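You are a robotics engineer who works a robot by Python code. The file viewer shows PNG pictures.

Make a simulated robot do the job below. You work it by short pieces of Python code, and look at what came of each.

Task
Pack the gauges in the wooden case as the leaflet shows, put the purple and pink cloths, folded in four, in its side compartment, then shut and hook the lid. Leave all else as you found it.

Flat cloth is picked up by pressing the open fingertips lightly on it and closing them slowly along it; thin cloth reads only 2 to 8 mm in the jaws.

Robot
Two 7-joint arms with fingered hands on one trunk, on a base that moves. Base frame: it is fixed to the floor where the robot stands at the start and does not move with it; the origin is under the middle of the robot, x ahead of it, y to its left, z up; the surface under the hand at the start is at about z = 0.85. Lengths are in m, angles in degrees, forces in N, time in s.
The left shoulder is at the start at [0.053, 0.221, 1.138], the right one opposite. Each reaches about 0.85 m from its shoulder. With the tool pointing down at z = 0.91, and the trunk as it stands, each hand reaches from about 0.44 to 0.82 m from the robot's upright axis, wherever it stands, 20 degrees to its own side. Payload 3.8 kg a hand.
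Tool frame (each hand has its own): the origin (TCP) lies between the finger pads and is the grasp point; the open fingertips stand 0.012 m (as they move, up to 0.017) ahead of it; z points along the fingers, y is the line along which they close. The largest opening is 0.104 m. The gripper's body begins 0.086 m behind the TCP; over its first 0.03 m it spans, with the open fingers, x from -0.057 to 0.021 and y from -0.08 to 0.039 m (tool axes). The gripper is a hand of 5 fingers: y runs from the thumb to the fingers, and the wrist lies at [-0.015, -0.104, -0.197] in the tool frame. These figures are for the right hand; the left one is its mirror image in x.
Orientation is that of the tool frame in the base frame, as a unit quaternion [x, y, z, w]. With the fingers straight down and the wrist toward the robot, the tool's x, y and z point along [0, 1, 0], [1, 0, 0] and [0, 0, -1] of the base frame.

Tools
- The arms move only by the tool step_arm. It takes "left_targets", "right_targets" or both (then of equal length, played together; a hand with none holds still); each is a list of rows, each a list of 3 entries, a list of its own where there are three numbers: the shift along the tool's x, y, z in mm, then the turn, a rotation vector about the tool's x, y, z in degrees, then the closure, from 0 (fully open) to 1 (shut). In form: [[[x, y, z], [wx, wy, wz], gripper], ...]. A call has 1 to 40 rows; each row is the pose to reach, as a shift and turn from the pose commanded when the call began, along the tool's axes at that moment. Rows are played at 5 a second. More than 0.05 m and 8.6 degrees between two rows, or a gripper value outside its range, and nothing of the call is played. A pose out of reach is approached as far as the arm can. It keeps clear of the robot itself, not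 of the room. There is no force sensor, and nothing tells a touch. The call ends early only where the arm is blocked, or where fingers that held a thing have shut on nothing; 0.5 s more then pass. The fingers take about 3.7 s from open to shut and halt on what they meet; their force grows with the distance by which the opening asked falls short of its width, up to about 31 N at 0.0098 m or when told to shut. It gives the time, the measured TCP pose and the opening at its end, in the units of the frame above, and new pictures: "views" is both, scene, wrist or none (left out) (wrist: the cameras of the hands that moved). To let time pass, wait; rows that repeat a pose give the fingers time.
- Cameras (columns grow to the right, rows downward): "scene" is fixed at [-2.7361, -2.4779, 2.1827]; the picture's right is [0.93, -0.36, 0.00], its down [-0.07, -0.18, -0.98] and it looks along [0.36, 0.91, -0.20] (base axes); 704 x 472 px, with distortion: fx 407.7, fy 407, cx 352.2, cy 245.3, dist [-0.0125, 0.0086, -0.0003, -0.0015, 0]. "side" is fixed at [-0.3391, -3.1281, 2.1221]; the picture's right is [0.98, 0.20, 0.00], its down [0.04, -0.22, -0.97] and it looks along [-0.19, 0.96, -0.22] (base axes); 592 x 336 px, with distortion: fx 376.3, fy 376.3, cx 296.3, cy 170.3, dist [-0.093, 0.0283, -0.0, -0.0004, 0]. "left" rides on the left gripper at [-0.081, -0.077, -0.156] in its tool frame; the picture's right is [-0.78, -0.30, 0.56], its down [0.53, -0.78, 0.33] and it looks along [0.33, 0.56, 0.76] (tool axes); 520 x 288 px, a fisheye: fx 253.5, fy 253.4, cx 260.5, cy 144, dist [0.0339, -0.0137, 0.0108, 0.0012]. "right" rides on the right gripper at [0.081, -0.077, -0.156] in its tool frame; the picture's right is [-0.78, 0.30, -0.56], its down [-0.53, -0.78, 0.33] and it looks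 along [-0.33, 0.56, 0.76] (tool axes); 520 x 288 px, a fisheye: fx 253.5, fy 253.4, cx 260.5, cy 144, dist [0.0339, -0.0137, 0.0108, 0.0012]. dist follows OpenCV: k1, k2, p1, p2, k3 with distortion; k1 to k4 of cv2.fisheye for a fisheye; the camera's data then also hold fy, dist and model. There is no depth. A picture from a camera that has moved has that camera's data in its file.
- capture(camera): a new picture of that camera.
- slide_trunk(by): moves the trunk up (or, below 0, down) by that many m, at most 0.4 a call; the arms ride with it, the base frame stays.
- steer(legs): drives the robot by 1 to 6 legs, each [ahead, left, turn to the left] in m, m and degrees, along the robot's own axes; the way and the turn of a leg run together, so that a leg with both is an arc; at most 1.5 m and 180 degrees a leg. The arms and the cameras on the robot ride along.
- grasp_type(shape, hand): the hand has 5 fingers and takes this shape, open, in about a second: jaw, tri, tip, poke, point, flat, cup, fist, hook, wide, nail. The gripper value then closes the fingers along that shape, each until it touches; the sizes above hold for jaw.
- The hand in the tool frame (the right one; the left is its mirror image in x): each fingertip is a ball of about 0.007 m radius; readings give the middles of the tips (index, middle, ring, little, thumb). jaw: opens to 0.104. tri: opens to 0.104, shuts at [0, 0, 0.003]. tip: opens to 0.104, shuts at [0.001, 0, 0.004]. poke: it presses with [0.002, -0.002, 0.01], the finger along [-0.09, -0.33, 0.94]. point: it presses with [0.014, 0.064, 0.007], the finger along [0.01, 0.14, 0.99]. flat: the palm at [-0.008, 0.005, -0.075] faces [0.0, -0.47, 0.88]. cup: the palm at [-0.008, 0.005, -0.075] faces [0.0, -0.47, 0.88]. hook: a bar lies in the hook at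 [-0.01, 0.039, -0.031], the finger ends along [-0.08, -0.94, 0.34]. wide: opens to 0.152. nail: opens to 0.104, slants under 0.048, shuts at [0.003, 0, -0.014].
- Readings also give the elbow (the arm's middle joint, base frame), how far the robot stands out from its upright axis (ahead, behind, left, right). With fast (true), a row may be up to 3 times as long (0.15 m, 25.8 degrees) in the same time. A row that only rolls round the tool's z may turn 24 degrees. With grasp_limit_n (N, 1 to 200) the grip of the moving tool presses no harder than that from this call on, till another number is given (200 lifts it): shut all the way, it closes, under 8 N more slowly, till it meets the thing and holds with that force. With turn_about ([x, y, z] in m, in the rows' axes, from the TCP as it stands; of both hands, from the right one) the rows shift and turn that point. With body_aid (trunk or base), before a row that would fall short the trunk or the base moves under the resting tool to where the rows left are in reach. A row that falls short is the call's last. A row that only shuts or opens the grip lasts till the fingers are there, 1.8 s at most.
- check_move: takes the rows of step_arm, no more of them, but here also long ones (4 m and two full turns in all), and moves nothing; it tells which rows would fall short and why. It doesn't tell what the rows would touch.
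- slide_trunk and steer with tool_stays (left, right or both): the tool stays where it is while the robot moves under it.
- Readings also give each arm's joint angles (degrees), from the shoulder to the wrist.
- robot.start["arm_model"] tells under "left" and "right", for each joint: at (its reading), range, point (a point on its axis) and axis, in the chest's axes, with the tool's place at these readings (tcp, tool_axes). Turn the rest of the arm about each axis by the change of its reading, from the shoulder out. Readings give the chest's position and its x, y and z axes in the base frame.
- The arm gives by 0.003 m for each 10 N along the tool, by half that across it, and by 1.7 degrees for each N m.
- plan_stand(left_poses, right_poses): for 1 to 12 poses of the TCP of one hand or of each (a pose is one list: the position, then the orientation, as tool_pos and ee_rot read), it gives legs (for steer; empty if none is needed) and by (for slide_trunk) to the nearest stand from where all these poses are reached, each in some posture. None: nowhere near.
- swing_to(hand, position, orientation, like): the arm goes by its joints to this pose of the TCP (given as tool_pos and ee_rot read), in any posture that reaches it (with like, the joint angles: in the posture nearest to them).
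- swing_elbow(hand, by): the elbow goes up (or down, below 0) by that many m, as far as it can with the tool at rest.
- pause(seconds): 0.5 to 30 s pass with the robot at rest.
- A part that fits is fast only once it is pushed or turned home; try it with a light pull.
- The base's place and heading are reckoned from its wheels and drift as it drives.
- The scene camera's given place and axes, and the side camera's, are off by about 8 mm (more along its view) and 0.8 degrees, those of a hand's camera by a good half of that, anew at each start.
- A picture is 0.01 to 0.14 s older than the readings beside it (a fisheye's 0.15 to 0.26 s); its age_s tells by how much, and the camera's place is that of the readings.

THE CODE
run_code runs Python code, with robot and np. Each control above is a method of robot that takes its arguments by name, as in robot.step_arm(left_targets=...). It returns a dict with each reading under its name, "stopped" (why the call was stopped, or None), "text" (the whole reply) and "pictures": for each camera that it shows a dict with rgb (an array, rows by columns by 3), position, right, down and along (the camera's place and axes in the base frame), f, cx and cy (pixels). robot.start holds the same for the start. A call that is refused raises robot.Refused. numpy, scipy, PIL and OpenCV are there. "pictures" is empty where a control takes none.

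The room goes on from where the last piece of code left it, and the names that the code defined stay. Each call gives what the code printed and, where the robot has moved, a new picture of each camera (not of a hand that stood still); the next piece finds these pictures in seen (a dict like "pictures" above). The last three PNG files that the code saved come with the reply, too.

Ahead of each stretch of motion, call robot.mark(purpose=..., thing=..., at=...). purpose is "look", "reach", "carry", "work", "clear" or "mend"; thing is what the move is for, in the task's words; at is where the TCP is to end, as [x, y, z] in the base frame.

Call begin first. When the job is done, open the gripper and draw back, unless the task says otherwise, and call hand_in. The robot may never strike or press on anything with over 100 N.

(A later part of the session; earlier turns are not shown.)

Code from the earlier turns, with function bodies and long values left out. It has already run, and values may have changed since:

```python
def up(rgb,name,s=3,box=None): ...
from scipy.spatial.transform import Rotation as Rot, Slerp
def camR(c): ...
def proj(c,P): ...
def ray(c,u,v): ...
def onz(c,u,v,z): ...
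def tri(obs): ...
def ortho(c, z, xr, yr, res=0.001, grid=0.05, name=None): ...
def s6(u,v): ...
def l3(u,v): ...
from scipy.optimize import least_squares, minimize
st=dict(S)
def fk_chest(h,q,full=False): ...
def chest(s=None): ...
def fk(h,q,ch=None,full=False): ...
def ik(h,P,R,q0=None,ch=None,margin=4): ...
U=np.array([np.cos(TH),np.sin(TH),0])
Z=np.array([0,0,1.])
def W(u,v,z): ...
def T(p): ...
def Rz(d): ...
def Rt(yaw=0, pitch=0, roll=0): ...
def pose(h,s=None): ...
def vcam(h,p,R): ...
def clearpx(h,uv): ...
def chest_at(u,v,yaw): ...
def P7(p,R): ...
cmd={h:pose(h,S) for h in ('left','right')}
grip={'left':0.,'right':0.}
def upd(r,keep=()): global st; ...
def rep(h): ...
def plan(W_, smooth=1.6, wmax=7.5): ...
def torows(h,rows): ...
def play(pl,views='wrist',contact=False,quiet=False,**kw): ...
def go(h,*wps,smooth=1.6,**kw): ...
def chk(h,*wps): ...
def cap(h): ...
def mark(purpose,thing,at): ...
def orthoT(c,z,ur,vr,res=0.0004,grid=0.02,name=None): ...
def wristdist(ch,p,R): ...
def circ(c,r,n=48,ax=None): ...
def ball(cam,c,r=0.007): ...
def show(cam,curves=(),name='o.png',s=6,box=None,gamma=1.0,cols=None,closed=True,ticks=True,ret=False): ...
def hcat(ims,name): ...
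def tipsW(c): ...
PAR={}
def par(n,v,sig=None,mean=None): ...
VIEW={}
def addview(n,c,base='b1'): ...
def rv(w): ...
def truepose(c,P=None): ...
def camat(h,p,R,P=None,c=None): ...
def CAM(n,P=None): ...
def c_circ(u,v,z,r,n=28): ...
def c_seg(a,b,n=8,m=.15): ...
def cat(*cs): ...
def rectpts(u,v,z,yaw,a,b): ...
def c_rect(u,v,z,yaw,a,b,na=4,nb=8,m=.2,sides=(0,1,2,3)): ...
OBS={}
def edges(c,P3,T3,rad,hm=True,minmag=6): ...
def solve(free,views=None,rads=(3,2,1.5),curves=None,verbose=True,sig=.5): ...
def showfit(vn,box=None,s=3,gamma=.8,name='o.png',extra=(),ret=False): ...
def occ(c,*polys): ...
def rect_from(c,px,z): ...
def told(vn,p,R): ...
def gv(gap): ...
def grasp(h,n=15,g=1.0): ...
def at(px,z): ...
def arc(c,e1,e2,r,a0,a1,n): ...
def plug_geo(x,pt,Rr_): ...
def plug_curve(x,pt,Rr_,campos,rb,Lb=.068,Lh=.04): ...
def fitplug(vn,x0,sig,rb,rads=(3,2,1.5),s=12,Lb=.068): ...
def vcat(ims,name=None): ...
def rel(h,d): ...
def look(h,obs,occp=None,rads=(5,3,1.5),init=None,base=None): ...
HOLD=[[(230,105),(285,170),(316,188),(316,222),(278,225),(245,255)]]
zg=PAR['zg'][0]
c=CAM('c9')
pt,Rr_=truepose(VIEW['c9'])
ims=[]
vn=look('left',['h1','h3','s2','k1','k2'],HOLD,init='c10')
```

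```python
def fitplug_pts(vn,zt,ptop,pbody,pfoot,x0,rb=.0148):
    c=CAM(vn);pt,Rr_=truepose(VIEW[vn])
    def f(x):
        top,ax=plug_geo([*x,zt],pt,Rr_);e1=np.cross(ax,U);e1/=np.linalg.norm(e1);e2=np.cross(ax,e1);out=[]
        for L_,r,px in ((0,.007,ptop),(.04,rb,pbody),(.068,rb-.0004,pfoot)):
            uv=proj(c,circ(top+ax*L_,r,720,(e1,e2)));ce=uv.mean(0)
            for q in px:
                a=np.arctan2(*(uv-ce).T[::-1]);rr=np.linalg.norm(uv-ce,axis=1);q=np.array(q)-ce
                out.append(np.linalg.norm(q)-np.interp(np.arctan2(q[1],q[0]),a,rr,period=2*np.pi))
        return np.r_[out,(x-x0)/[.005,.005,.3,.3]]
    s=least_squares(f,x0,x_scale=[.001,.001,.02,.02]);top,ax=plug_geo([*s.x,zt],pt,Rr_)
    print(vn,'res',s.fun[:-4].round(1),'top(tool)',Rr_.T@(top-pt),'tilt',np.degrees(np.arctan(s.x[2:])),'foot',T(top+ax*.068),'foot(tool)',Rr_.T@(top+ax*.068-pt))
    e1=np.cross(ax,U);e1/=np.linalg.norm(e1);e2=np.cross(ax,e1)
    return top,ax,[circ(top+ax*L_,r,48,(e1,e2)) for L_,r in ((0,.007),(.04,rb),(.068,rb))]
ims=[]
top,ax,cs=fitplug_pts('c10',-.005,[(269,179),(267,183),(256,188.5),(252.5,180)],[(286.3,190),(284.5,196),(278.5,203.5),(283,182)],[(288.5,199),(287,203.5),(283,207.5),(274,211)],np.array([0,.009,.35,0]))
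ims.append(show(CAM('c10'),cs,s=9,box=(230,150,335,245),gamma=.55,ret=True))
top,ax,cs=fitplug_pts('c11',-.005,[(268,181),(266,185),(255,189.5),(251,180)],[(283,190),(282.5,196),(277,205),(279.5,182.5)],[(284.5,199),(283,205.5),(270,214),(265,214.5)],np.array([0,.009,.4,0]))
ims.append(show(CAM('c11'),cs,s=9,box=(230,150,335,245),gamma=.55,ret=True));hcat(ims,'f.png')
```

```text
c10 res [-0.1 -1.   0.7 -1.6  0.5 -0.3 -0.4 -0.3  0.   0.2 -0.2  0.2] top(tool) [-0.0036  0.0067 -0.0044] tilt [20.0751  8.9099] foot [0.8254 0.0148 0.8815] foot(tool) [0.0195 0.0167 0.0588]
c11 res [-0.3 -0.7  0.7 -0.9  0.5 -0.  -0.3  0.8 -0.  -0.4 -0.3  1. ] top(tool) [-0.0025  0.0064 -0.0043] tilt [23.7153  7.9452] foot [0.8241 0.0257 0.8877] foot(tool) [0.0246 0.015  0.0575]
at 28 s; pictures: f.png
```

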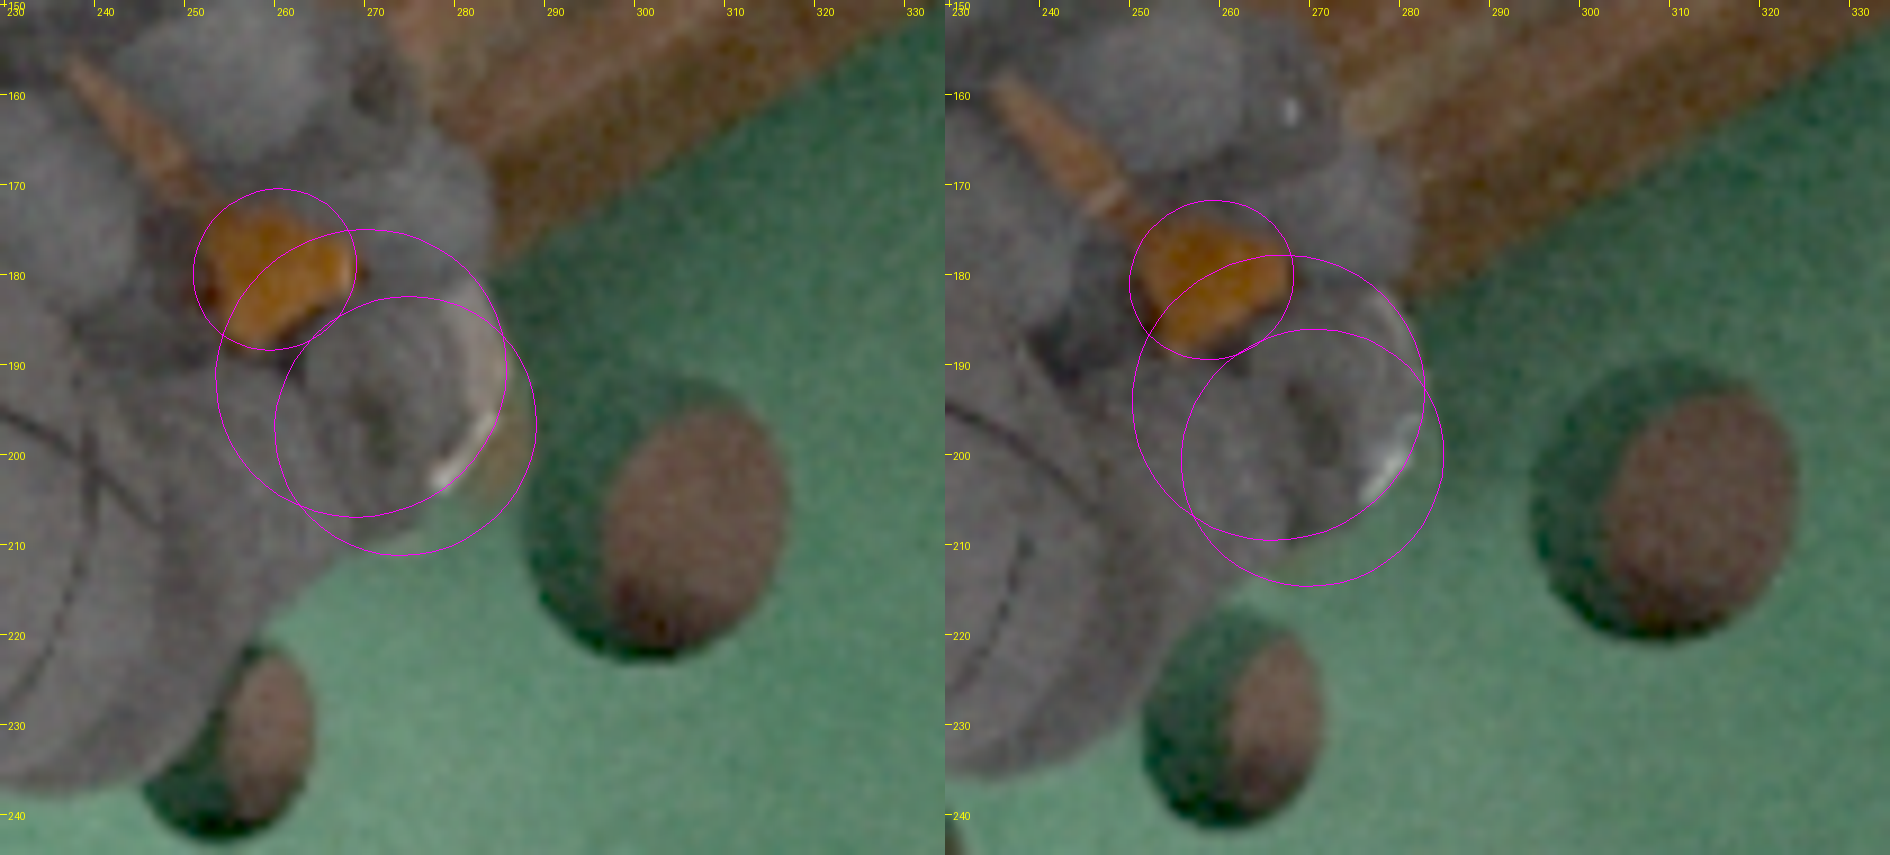

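```python
def rot_between(a,b):
    w=np.cross(a,b);s=np.linalg.norm(w);return rv(w/max(s,1e-12)*np.arctan2(s,a@b))
def about(h,vn,point,target,dR,frac=1.):
    # command that takes a held point (true frame, view vn) to target while turning by dR
    pt,Rr_=truepose(VIEW[vn]);d=rv(Rot.from_matrix(dR).as_rotvec()*frac)
    new=point+(target-point)*frac+d@(pt-point)
    return cmd[h][0]+(new-pt),d@cmd[h][1]
foot=top+ax*.068;dR=rv(Rot.from_matrix(rot_between(ax,-Z)).as_rotvec()*.9)
tgt=W(*PAR['h4'][:2],zg+.005)
w=[(*about('left','c11',foot,tgt,dR,f),None,.015) for f in (.5,1)]
print(T(w[-1][0]),ik('left',*w[-1][:2]))
mark('mend','orange plug gauge',w[-1][0])
go('left',*w,contact=True)
vn=look('left',['h1','h2','s2','k1','k2'],HOLD,init='c11');print(st['left_fingertips'])
show(CAM(vn),[circ(W(*PAR['h4'][:2],zg),PAR['h4'][2])],s=13,box=(230,150,335,245),gamma=.55,name='e.png')
```

```text
[ 0.7969 -0.0046  0.9436] (array([ 97.7963,  32.2256, -90.2094,  55.8854,  84.1643, -53.4767,  47.2074]), np.float64(2.2906433580218004e-05), np.float64(2.362579060541539e-05))
left T [ 0.7966 -0.0049  0.9426] yaw,pitch,roll [ -1.4  -6.4 -21. ] gap 0.0 q [97.2, 32.4, -89.1, 56.3, 83.2, -53.7, 47.2] t 30.0
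   err mm [-0.4 -0.3 -1. ] rows 5
c12 33 mad px 0.06 pose err mm/deg [-0.1 -0.7  0.2] [-0.01  0.01 -0.01]
[[-0.0105, 0.0111, 0.0061], [0.0101, -0.0109, -0.0037], [0.0249, -0.0037, -0.066], [0.0365, -0.0056, -0.0695], [-0.0058, -0.0036, 0.0012]]
at 30 s; pictures: scene, left, side, e.png
```

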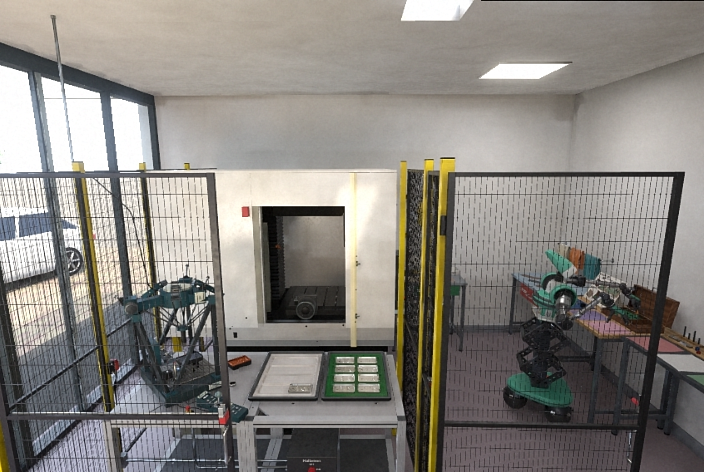

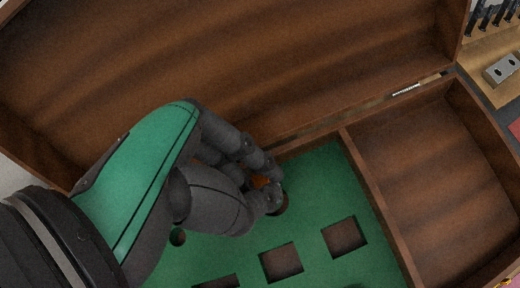

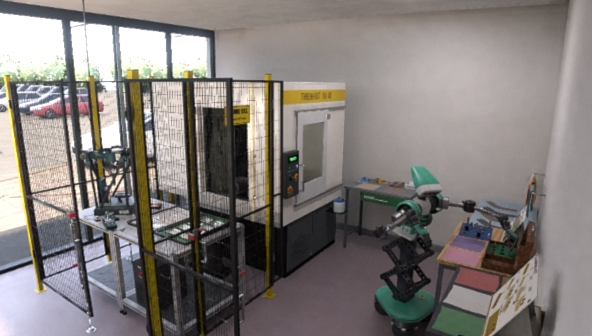

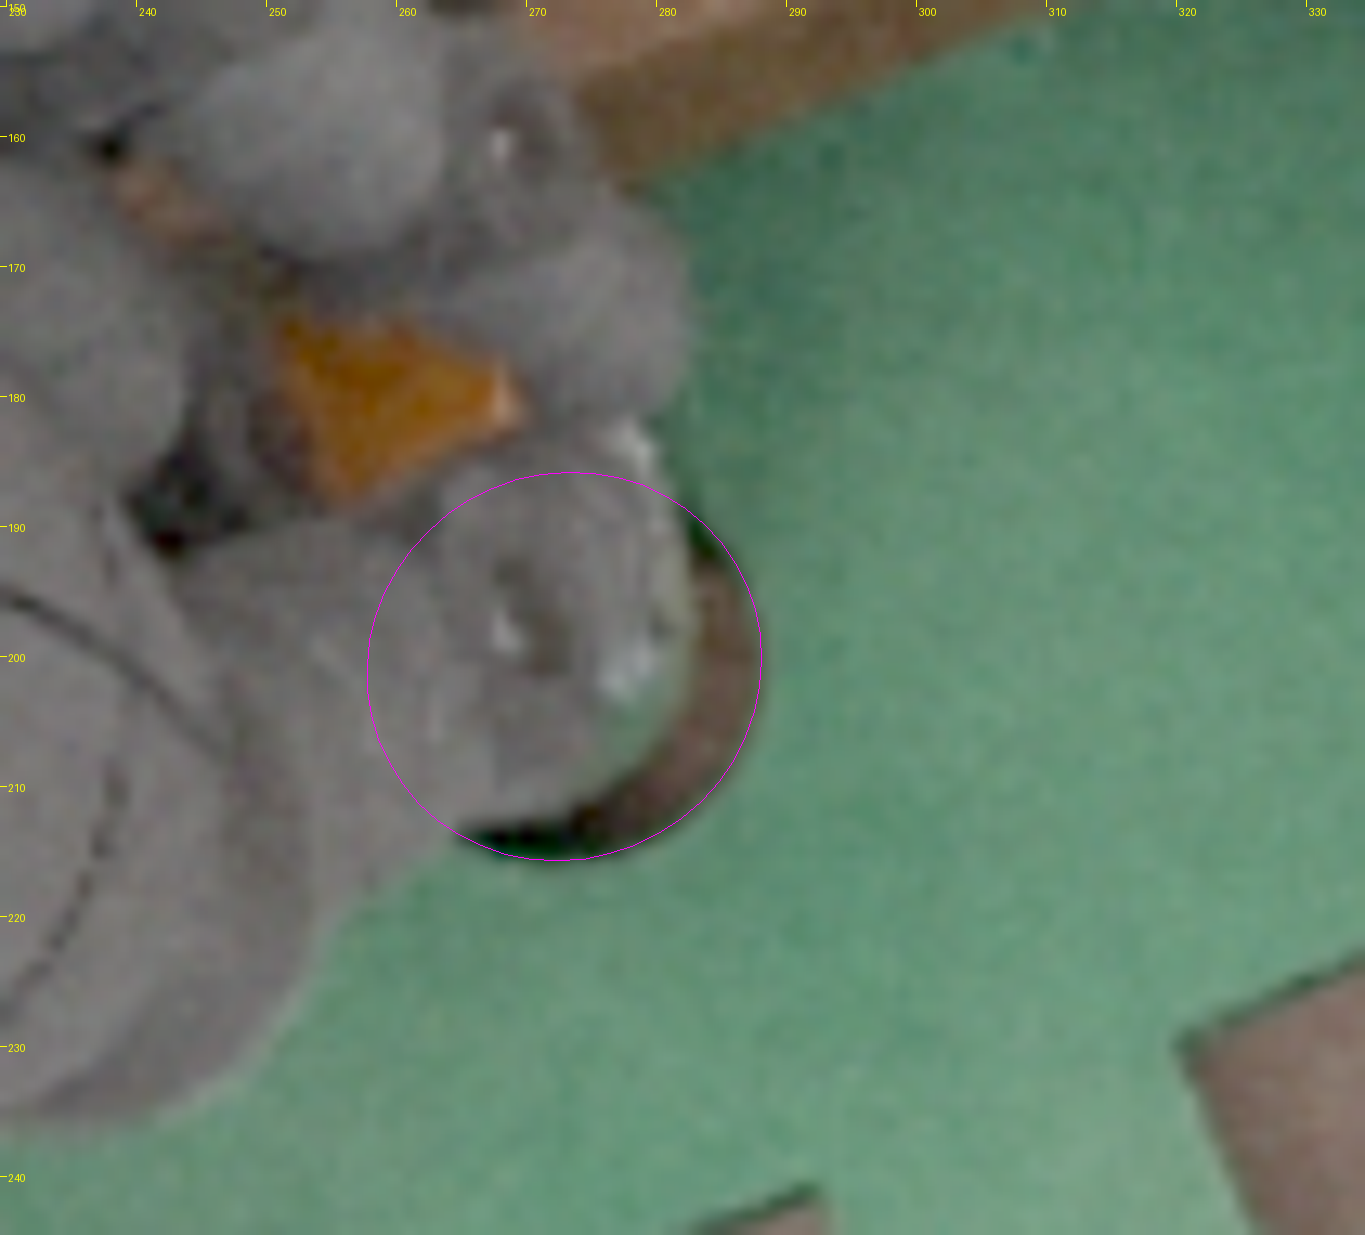

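```python
top,ax,cs=fitplug_pts('c12',-.005,[(269,181),(266,185),(255.5,189),(251.5,180)],[(281.5,190),(281,197),(276,205),(279.5,183)],[(283.2,197),(282,203),(278.5,208.5),(273,211.7),(266,213)],np.array([0,.007,.45,.15]))
foot=top+ax*.068;print(T(ax))
d=W(*PAR['h4'][:2],foot[2])-foot;print(T(d))
dR=rv(Rot.from_matrix(rot_between(ax,-Z)).as_rotvec()*.6)
w1=about('left','c12',foot,W(*PAR['h4'][:2],zg+.002),dR);w2=about('left','c12',foot,W(*PAR['h4'][:2],zg-.011),dR)
go('left',(*w1,None,.003),(*w2,None,.004),contact=True)
vn=look('left',['h1','h2','s2','k1','k2'],HOLD,init='c12');print(st['left_fingertips'])
show(CAM(vn),[circ(W(*PAR['h4'][:2],zg),PAR['h4'][2])],s=13,box=(230,150,335,245),gamma=.55,name='e.png')
```

```text
c12 res [ 0.1 -1.   0.6 -1.  -0.3 -0.2  0.3  0.4  0.3 -0.2 -0.2 -0.3  0.5] top(tool) [-0.003   0.0064 -0.0042] tilt [24.9774  9.8587] foot [ 0.8066 -0.0025  0.8793] foot(tool) [0.0253 0.017  0.0567]
[ 0.0465  0.0664 -0.9967]
[-0.002  -0.0027  0.    ]
left T [ 0.7962 -0.0053  0.9268] yaw,pitch,roll [ -1.8  -8.  -23.8] gap 0.0 q [94.6, 32.3, -87.4, 54.4, 85.6, -52.3, 45.1] t 31.4
   err mm [-0.5 -0.5 -0.6] rows 6
c13 32 mad px 0.08 pose err mm/deg [-0.6 -0.7  0.6] [-0.02  0.02 -0.01]
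[[-0.0105, 0.0111, 0.0061], [0.0099, -0.0104, -0.0021], [0.0249, -0.0037, -0.066], [0.0365, -0.0056, -0.0695], [-0.006, -0.0034, 0.001]]
at 31 s; pictures: scene, left, side, e.png
```

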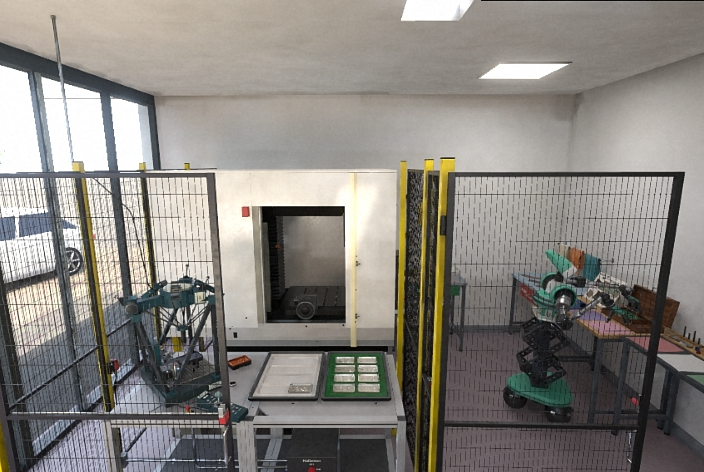

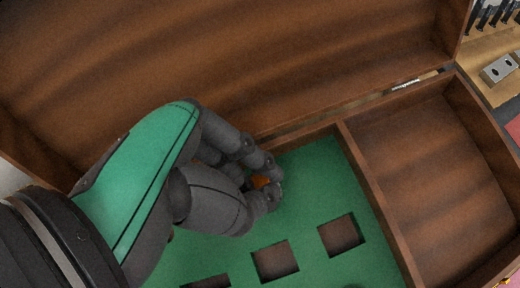

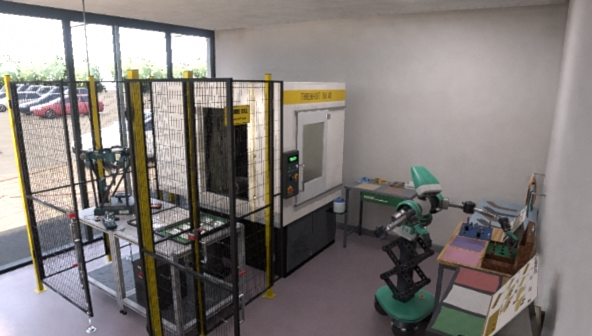

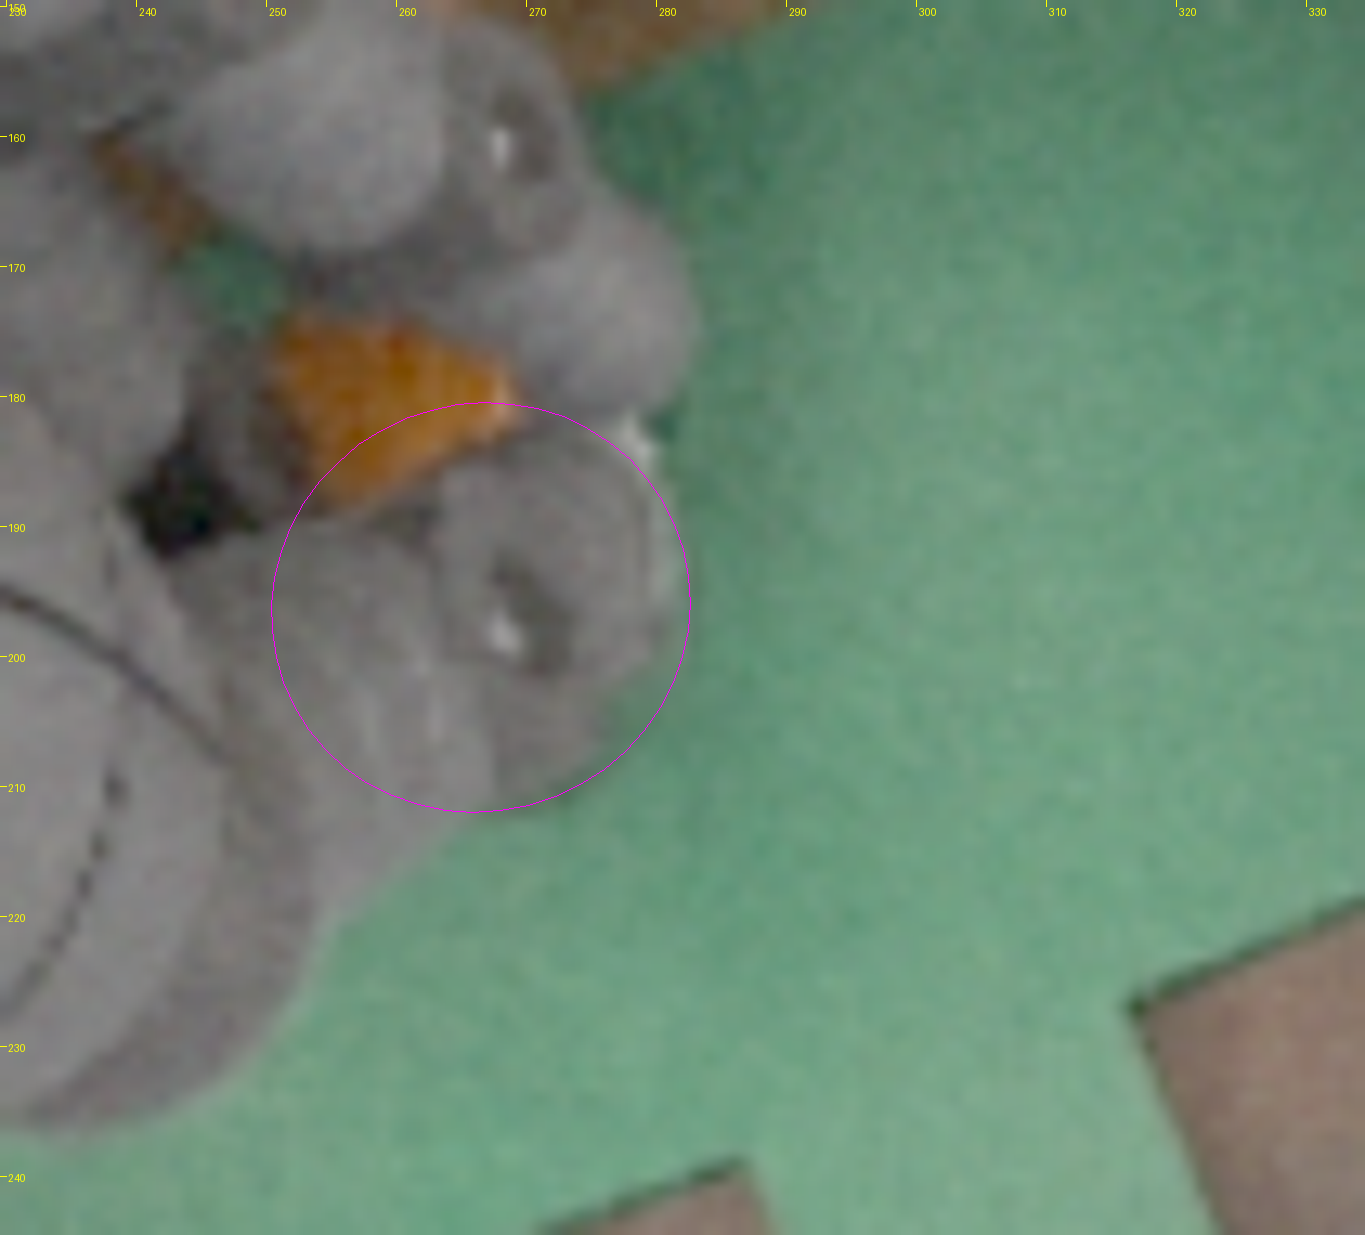

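```python
go('left',(rel('left',-Z*.003),None,None,.003),contact=True,views=None)
mark('clear','orange plug gauge',rel('left',Z*.05))
r=upd(robot.grasp_type(shape='tip',hand='left'));grip['left']=0.;print(r['stopped'],st['left_fingertips']);rep('left')
vn=look('left',['h1','h2','s2','k1','k2'],HOLD,init='c13')
h4=PAR['h4']
show(CAM(vn),[circ(W(*h4[:2],zg),h4[2]),circ(W(*h4[:2],zg-.015+.068),.007),circ(W(*h4[:2],zg-.015+.028),.015)],s=9,box=(200,120,335,260),gamma=.55,name='e.png')
```

```text
left T [ 0.7963 -0.0057  0.924 ] yaw,pitch,roll [ -1.8  -7.9 -23.9] gap 0.0 q [94.3, 32.2, -87.4, 54.3, 85.5, -52.0, 45.0] t 32.3
   err mm [-0.3 -0.9 -0.4] rows 3
None [[-0.0014, 0.0538, 0.0036], [0.0089, -0.0062, -0.0449], [0.0249, -0.0069, -0.057], [0.0375, -0.0072, -0.0655], [-0.001, -0.0553, 0.0033]]
left T [ 0.7961 -0.0058  0.9248] yaw,pitch,roll [ -1.8  -7.9 -23.9] gap 0.0956 q [94.4, 32.2, -87.4, 54.3, 85.5, -52.0, 45.0] t 33.2
c14 32 mad px 0.08 pose err mm/deg [-0.7 -1.  -0.4] [-0.01  0.01 -0.01]
at 33 s; pictures: scene, left, side, e.png
```

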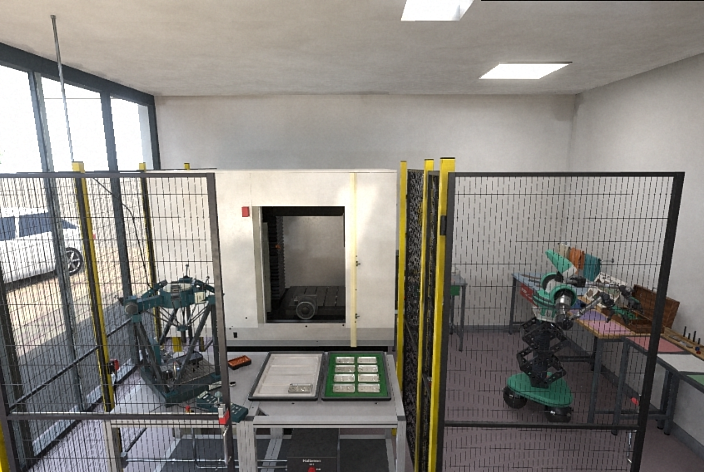

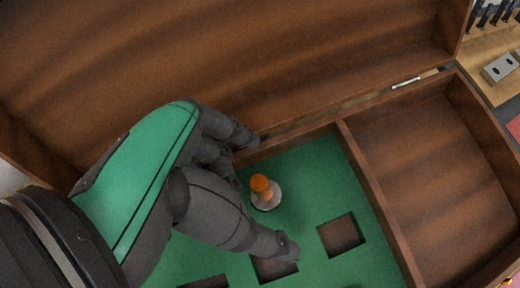

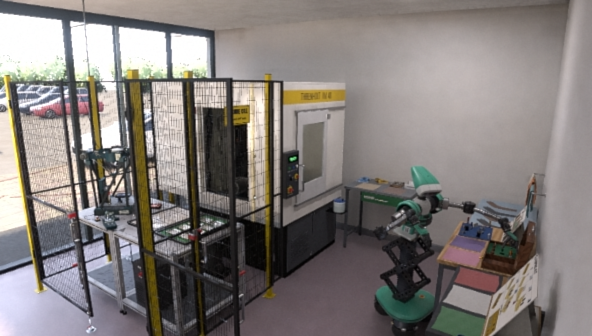

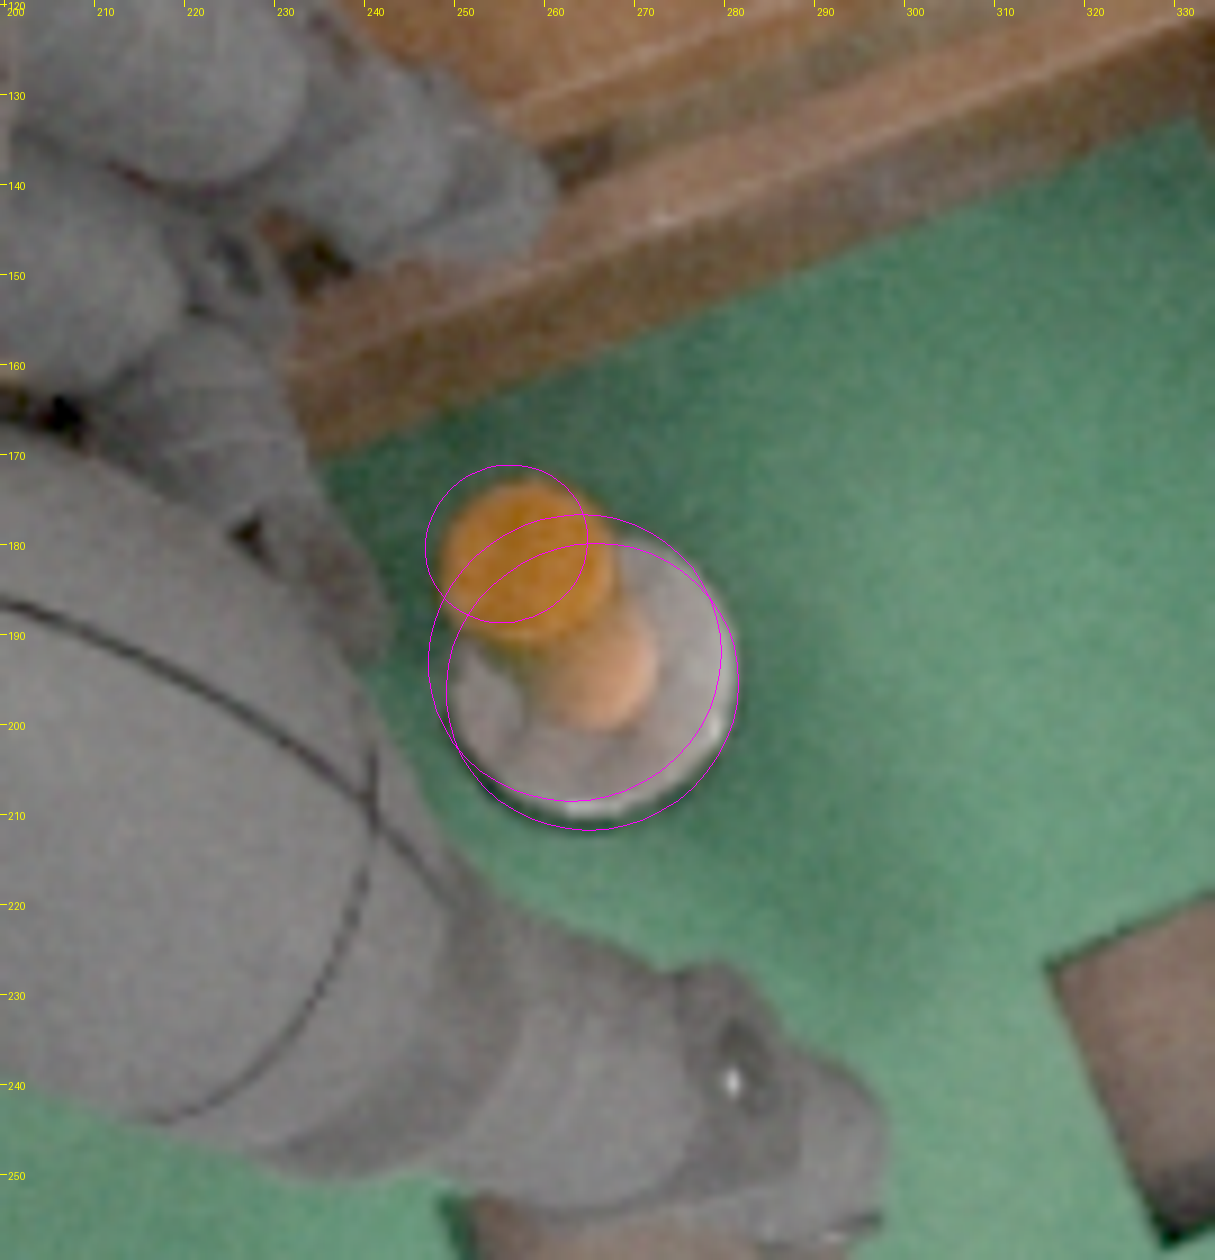

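```python
def ikp(h,*wps):
    pl=plan({h:list(wps)})[h];q=st[h+'_joint angles'];worst=0
    for p,R,g in pl:
        q,e,ea=ik(h,p,R,q,margin=2);worst=max(worst,e,ea)
    print('rows',len(pl),'worst',round(worst,2),'q',q.round())
    return worst
R=Rt(0);p=W(*PAR['blu'][:2],.908)+R@np.array([.001,0,0])
p0=cmd['left'][0]
w=[(p0+W(-.005,0,.04),None,.15,.02),(W(.74,.06,1.0),Rt(0),.4),(p+Z*.075,R,.62),(p+Z*.03,R,.64,.03),(p,R,.64,.015)]
if ikp('left',*w)<1:
    mark('reach','blue plug gauge',p)
    go('left',*w,contact=True,grasp_limit_n=8)
    OPEN=[[(230,105),(277,152),(277,180),(250,180),(230,160)],[(240,205),(290,202),(292,240),(245,260)]]
    vn=look('left',['mat','r1','r2','r3','r4','sS'],OPEN);print(st['left_fingertips'])
    showfit(vn,s=3,extra=[circ(W(*PAR['blu'][:2],PAR['zm'][0]+h_),r_) for h_,r_ in ((.066,.007),(.028,.0123))])
```

```text
rows 24 worst 0.0 q [ 116.  139. -102.  120.   81.  -60.   -5.]
left T [0.4489 0.4942 0.9092] yaw,pitch,roll [0.1 0.1 0.1] gap 0.0378 q [119.9, 140.1, -102.3, 120.0, 79.8, -62.5, -5.2] t 38.6
   err mm [-1.1  0.2  1.2] rows 24
c15 144 mad px 0.21 pose err mm/deg [-0.1  0.3 -1.5] [-0.03  0.04 -0.03]
[[-0.0004, 0.0264, 0.0037], [0.0084, -0.0033, -0.0465], [0.0255, -0.0069, -0.0561], [0.0378, -0.0088, -0.0617], [-0.0011, -0.0271, 0.0031]]
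at 39 s; pictures: scene, left, side, o.png
```

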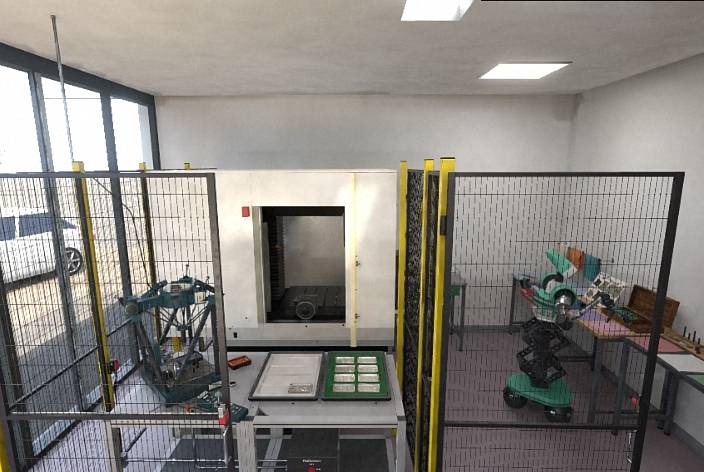

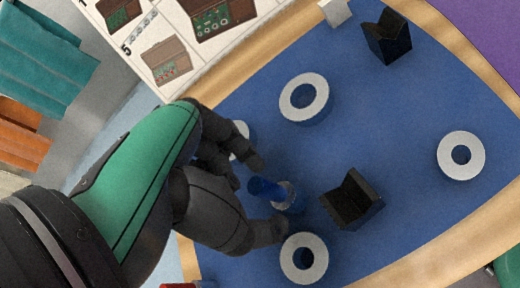

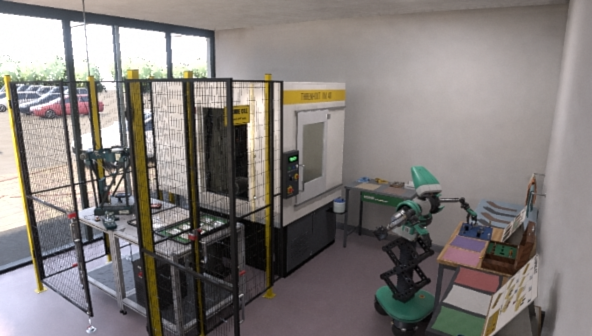

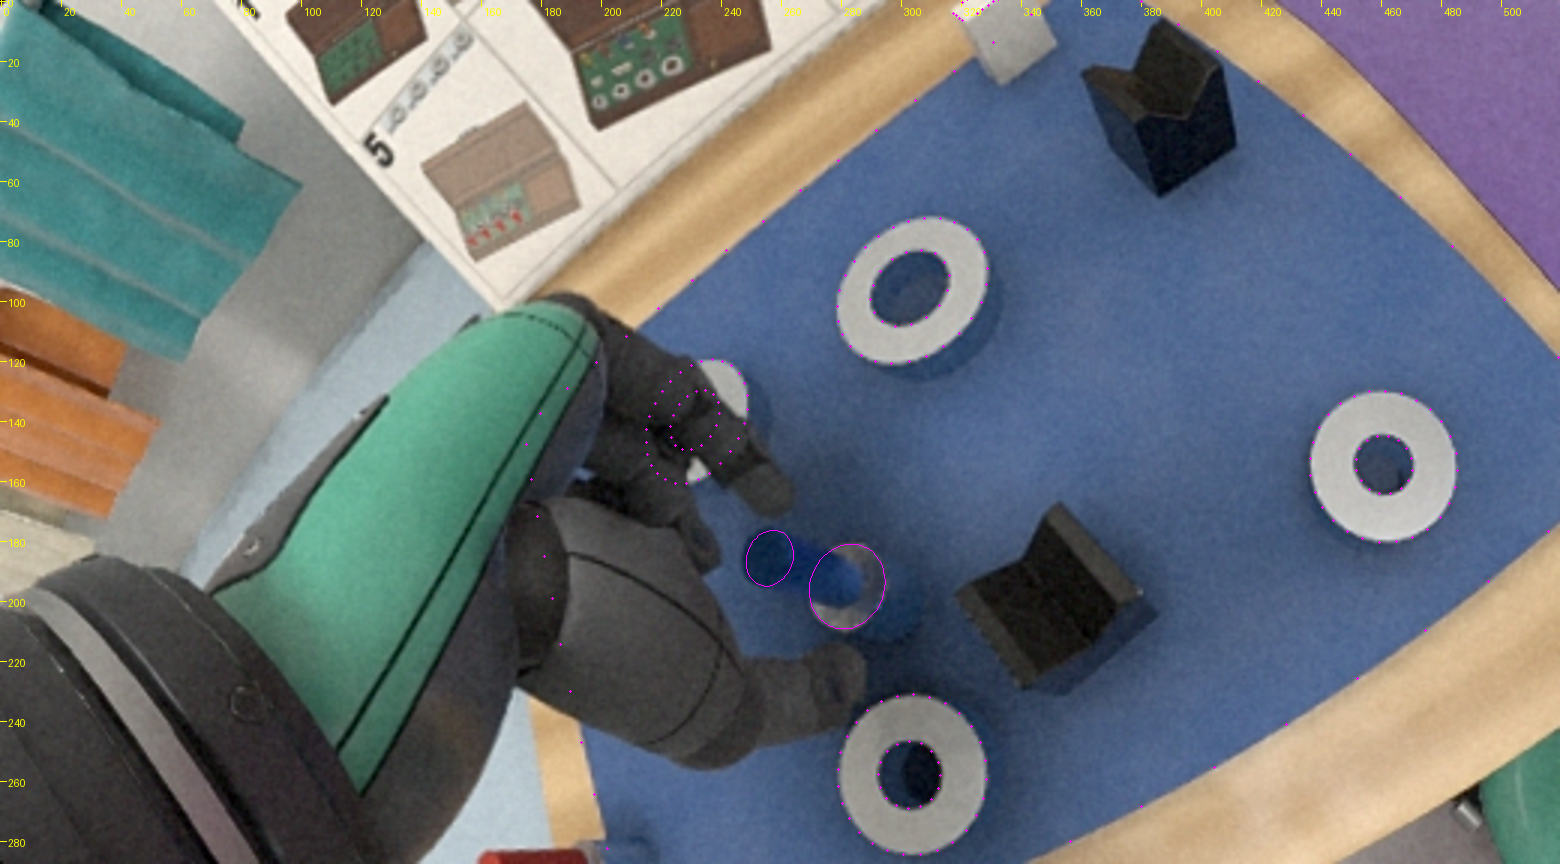

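```python
OBS['c15']=['mat','r1','r2','r4','blu','bluB']
for v_ in ('c5','c6'): OBS[v_]=['mat','r3','r4','blu','bluB','sS','sL']
MATV=['L','c1','c2','c3','c4','c5','c6','c15']
solve(['zm','mat','hr','r1','r2','r3','r4','blu','sS','sL']+['v'+v_ for v_ in MATV],MATV,rads=(2,1.5),curves=['mat','r1','r2','r3','r4','blu','bluB','sS','sL'])
for k in ['zm','mat','hr','r1','r2','r3','r4','blu','sS','sL']: print(k,PAR[k])
pt,Rr_=truepose(VIEW['c15']);b=PAR['blu']
print('handle top in tool',Rr_.T@(W(*b[:2],PAR['zm'][0]+b[2])-pt))
show(CAM('c15'),[circ(W(*b[:2],PAR['zm'][0]+h_),r_) for h_,r_ in ((b[2],.007),(b[4],b[5]),(0,b[5]))]+[ball(CAM('c15'),pt+Rr_@np.array(t)) for t in (st['left_fingertips'][0],st['left_fingertips'][4])],s=12,box=(230,145,330,245),gamma=.55,name='e.png')
```

```text
L 9 mad px 0.18 pose err mm/deg [-0.7  0.6  0.4] [ 0.11 -0.03  0.01]
c1 38 mad px 0.09 pose err mm/deg [-0.4  0.6  2. ] [ 0.09 -0.14 -0.02]
c2 311 mad px 0.1 pose err mm/deg [ 0.7 -0.8  1.3] [-0.12 -0.41 -0.04]
c3 313 mad px 0.1 pose err mm/deg [-1.1  0.1 -1.3] [-0.05  0.14  0.01]
c4 200 mad px 0.08 pose err mm/deg [-0.  -0.3 -0.4] [-0.02  0.13  0.39]
c5 155 mad px 0.09 pose err mm/deg [ 0.4 -0.6  0.6] [ 0.09  0.11 -0.16]
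c6 154 mad px 0.08 pose err mm/deg [ 0.7 -0.4 -1.9] [ 0.06 -0.05 -0.03]
c15 158 mad px 0.13 pose err mm/deg [-0.   0.3 -1.3] [-0.01  0.01 -0.05]
zm [0.8513]
mat [0.497  0.4643 0.0344 0.2703 0.3506]
hr [0.0166]
r1 [0.4047 0.3531 0.0193 0.0077]
r2 [0.3958 0.5004 0.0224 0.0095]
r3 [0.5448 0.5323 0.0251 0.0122]
r4 [0.5363 0.4375 0.0281 0.0148]
blu [0.4501 0.4929 0.0668 0.0073 0.0287 0.0123]
sS [0.6142 0.3486 0.0441 0.0115 0.0298 0.0382]
sL [ 0.476   0.5804 -0.6882  0.0115  0.0497  0.0393]
handle top in tool [-0.0015  0.0013 -0.0102]
at 39 s; pictures: e.png
```

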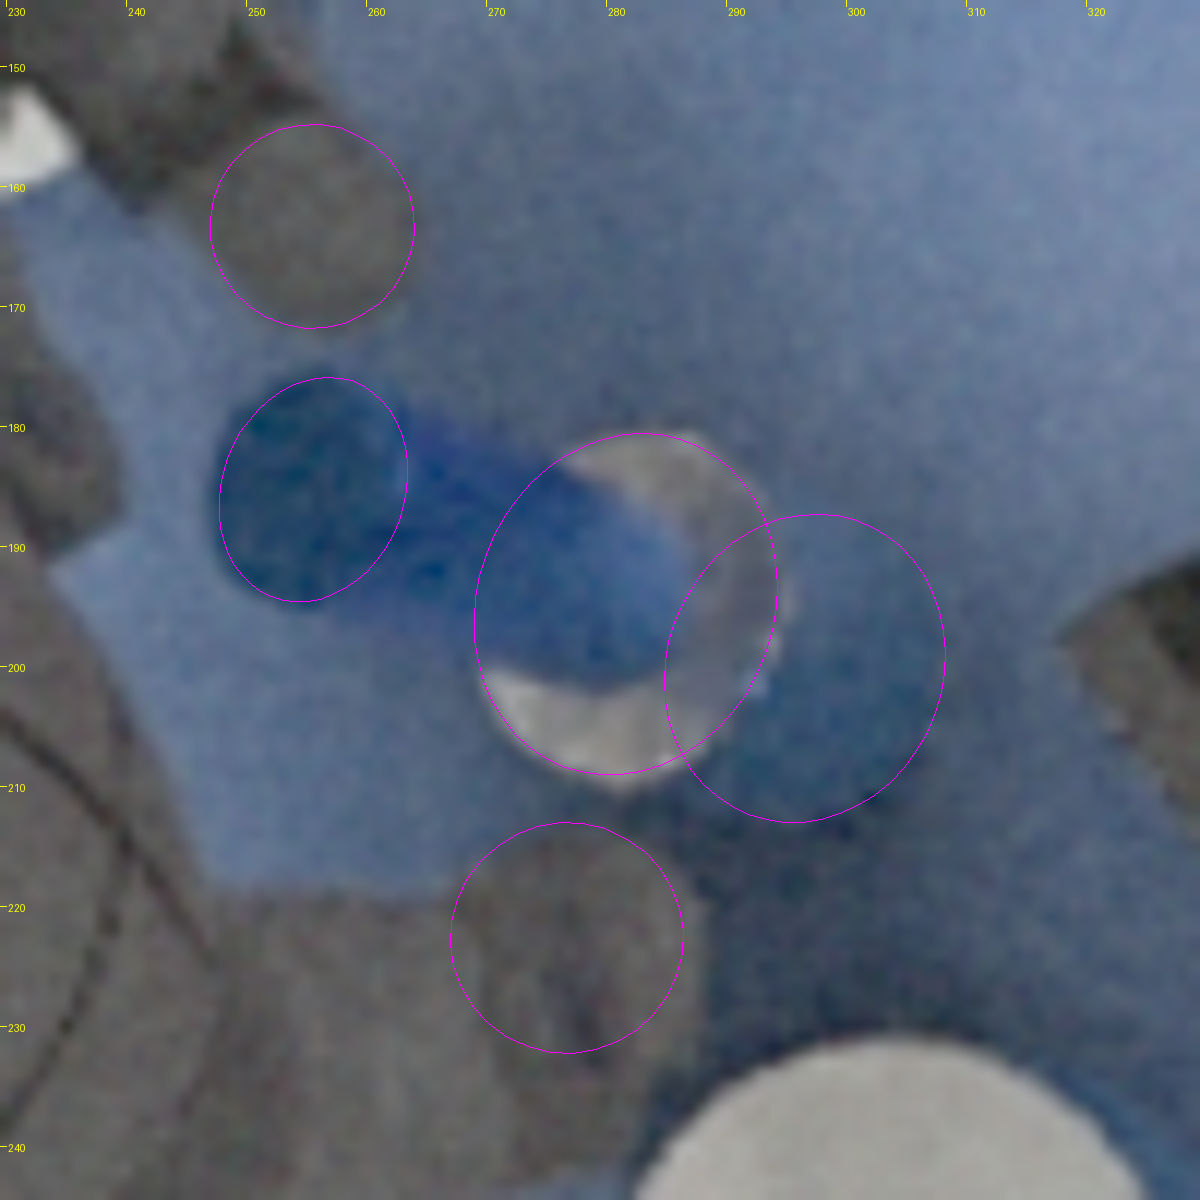

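```python
R=cmd['left'][1];p=cmd['left'][0]+R@np.array([-.0006,.0012,0])
play({'left':[(p,R,.74),(p,R,1.0)]},grasp_limit_n=8,contact=True);print(st['left_fingertips'])
vn=look('left',['mat','r1','r2','r4'],OPEN,init='c15')
pt,Rr_=truepose(VIEW[vn]);zt=pt[2]-(PAR['zm'][0]+.068)
xg,b,a,im=fitplug(vn,[-.001,0,0,0,zt],[.002,.002,.02,.02,.0002],.0123);im.save('g.png')
```

```text
left T [0.45   0.4933 0.9089] yaw,pitch,roll [0.1 0.2 0. ] gap 0.0092 q [119.8, 139.9, -102.5, 120.1, 79.7, -62.3, -4.9] t 40.4
   err mm [-1.3 -0.   0.9] rows 2
[[-0.0007, 0.0121, 0.0045], [0.0092, -0.0031, -0.052], [0.0252, -0.0076, -0.0595], [0.036, -0.0078, -0.0664], [-0.0002, -0.0119, 0.0034]]
c16 137 mad px 0.12 pose err mm/deg [ 0.3  0.1 -2.2] [ 0.04  0.07 -0.05]
c16 x,y mm [-0.5573 -0.4755] tilt deg [-0.4198 -0.0153] top z mm -12.57 foot in tool [-0.9415 -0.4894 55.4271] foot [0.4498 0.4925 0.8513] axis [ 0.0011 -0.0067 -1.    ]
at 40 s; pictures: scene, left, side, g.png
```

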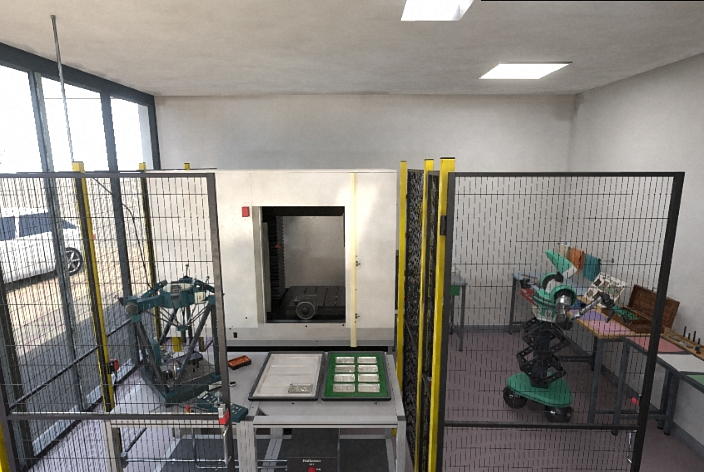

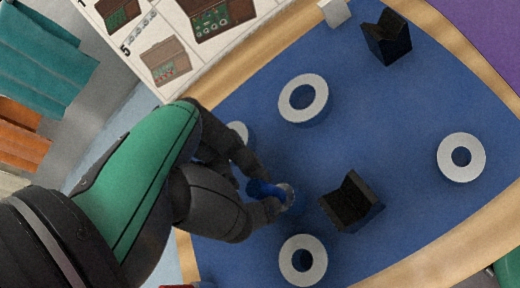

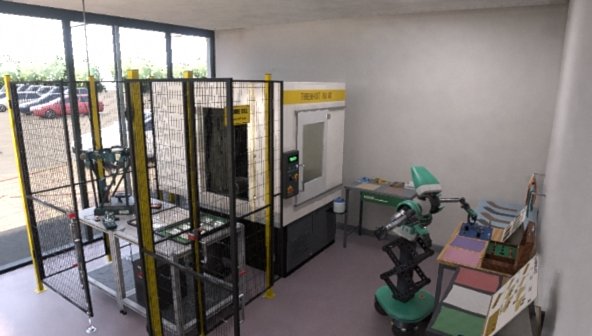

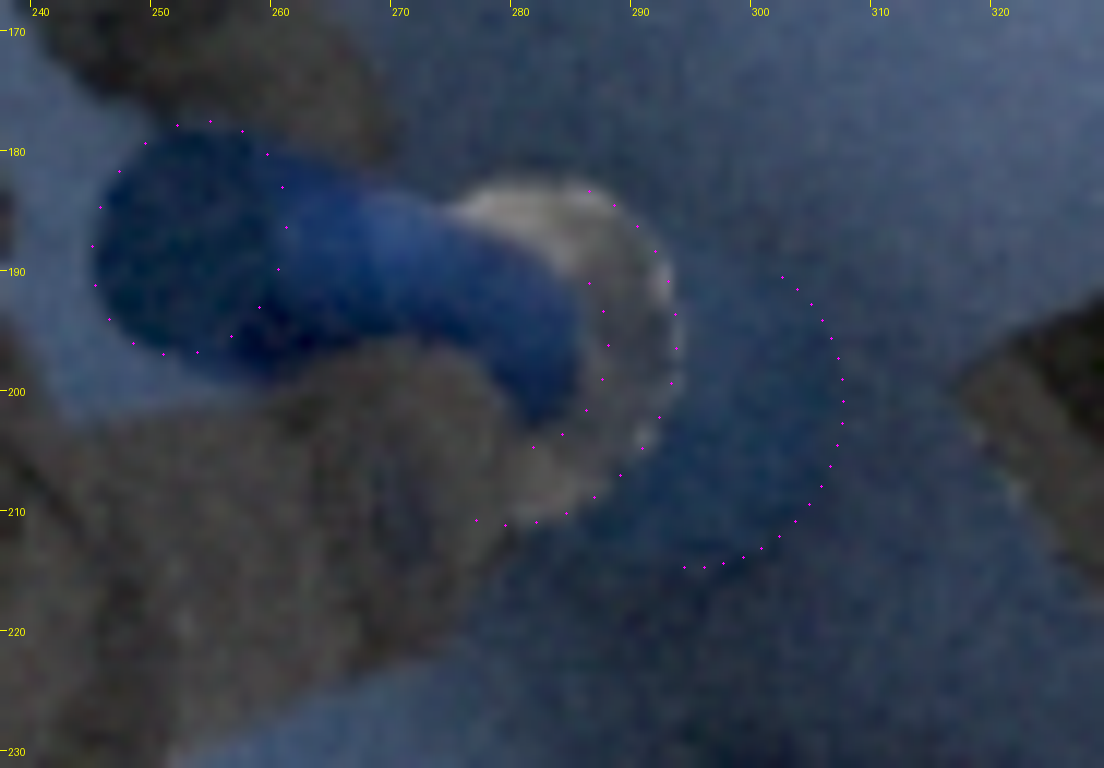

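```python
def plug_curve(x,pt,Rr_,campos,rb,Lb=.068,Lh=.04):
    top,ax=plug_geo(x,pt,Rr_);d=campos-top;e1=d-ax*(d@ax);e1/=np.linalg.norm(e1);e2=np.cross(ax,e1)
    cs=[arc(top,e1,e2,.0072,0,340,18),arc(top+ax*Lb,e1,e2,rb-.0004,-75,75,24)]
    if rb>.009: cs.append(arc(top+ax*Lh,e1,e2,rb,-85,85,16))
    return cat(*cs)
def carry_to(target,ft,R,ref,via=None,zc=.995,h='left'):
    # target: true place of the held point ft (tool frame)
    p=target-R@ft-PAR['v'+ref][:3];p0=cmd[h][0];R0=cmd[h][1]
    mid=via if via is not None else W(.66,.25,0)
    w=[(p0+Z*.018,None,None,.012),(np.r_[p0[:2],zc-.012],None,None,.03),(np.r_[mid[:2],zc+.005],Slerp([0,1],Rot.from_matrix([R0,R]))(.65).as_matrix()),(np.r_[p[:2],zc-.005],R,None,.035),(p+Z*.015,R,None,.022),(p,R,None,.009)]
    return w
ft=np.array([-.0009,-.0005,.0554])
w=carry_to(W(*PAR['h3'][:2],zg+.008),ft,Rt(0),'c9')
if ikp('left',*w)<1:
    mark('carry','blue plug gauge',w[-1][0]-Z*.023)
    go('left',*w,contact=True)
    vn=look('left',['h1','h2','s1','s2','k1','k2','p4','p3'],HOLD,init='c9');print(st['left_fingertips'])
    x,b,a,im=fitplug(vn,xg,[.0015,.0015,.03,.03,.0003],.0123)
    print('offset',T(W(*PAR['h3'][:2],zg)-b)*1000)
    hcat([im,show(CAM(vn),[circ(W(*PAR['h3'][:2],zg),PAR['h3'][2])],s=12,box=(250,168,320,232),gamma=.6,ret=True)],'g.png')
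```

```text
rows 24 worst 0.0 q [ 103.   33. -100.   61.   69.  -59.   51.]
left T [0.806  0.0564 0.9357] yaw,pitch,roll [ 0.1 -0.1  0.1] gap 0.0103 q [102.0, 33.0, -98.6, 60.5, 68.2, -59.7, 50.4] t 45.8
   err mm [-0.1  0.3 -1.1] rows 24
c17 81 mad px 0.08 pose err mm/deg [ 0.  -0.6  0. ] [0.07 0.01 0.03]
[[-0.0009, 0.0128, 0.0038], [0.0087, -0.0019, -0.0578], [0.0252, -0.0053, -0.0645], [0.0376, -0.0048, -0.0703], [-0.0022, -0.0112, 0.0025]]
c17 x,y mm [-1.0653 -0.4752] tilt deg [-1.195 -1.616] top z mm -12.57 foot in tool [-2.1582 -1.9531 55.4009] foot [0.804  0.0538 0.8803] axis [-0.0305 -0.0187 -0.9994]
offset [ 1.423   0.9794 -6.6131]
at 46 s; pictures: scene, left, side, g.png
```

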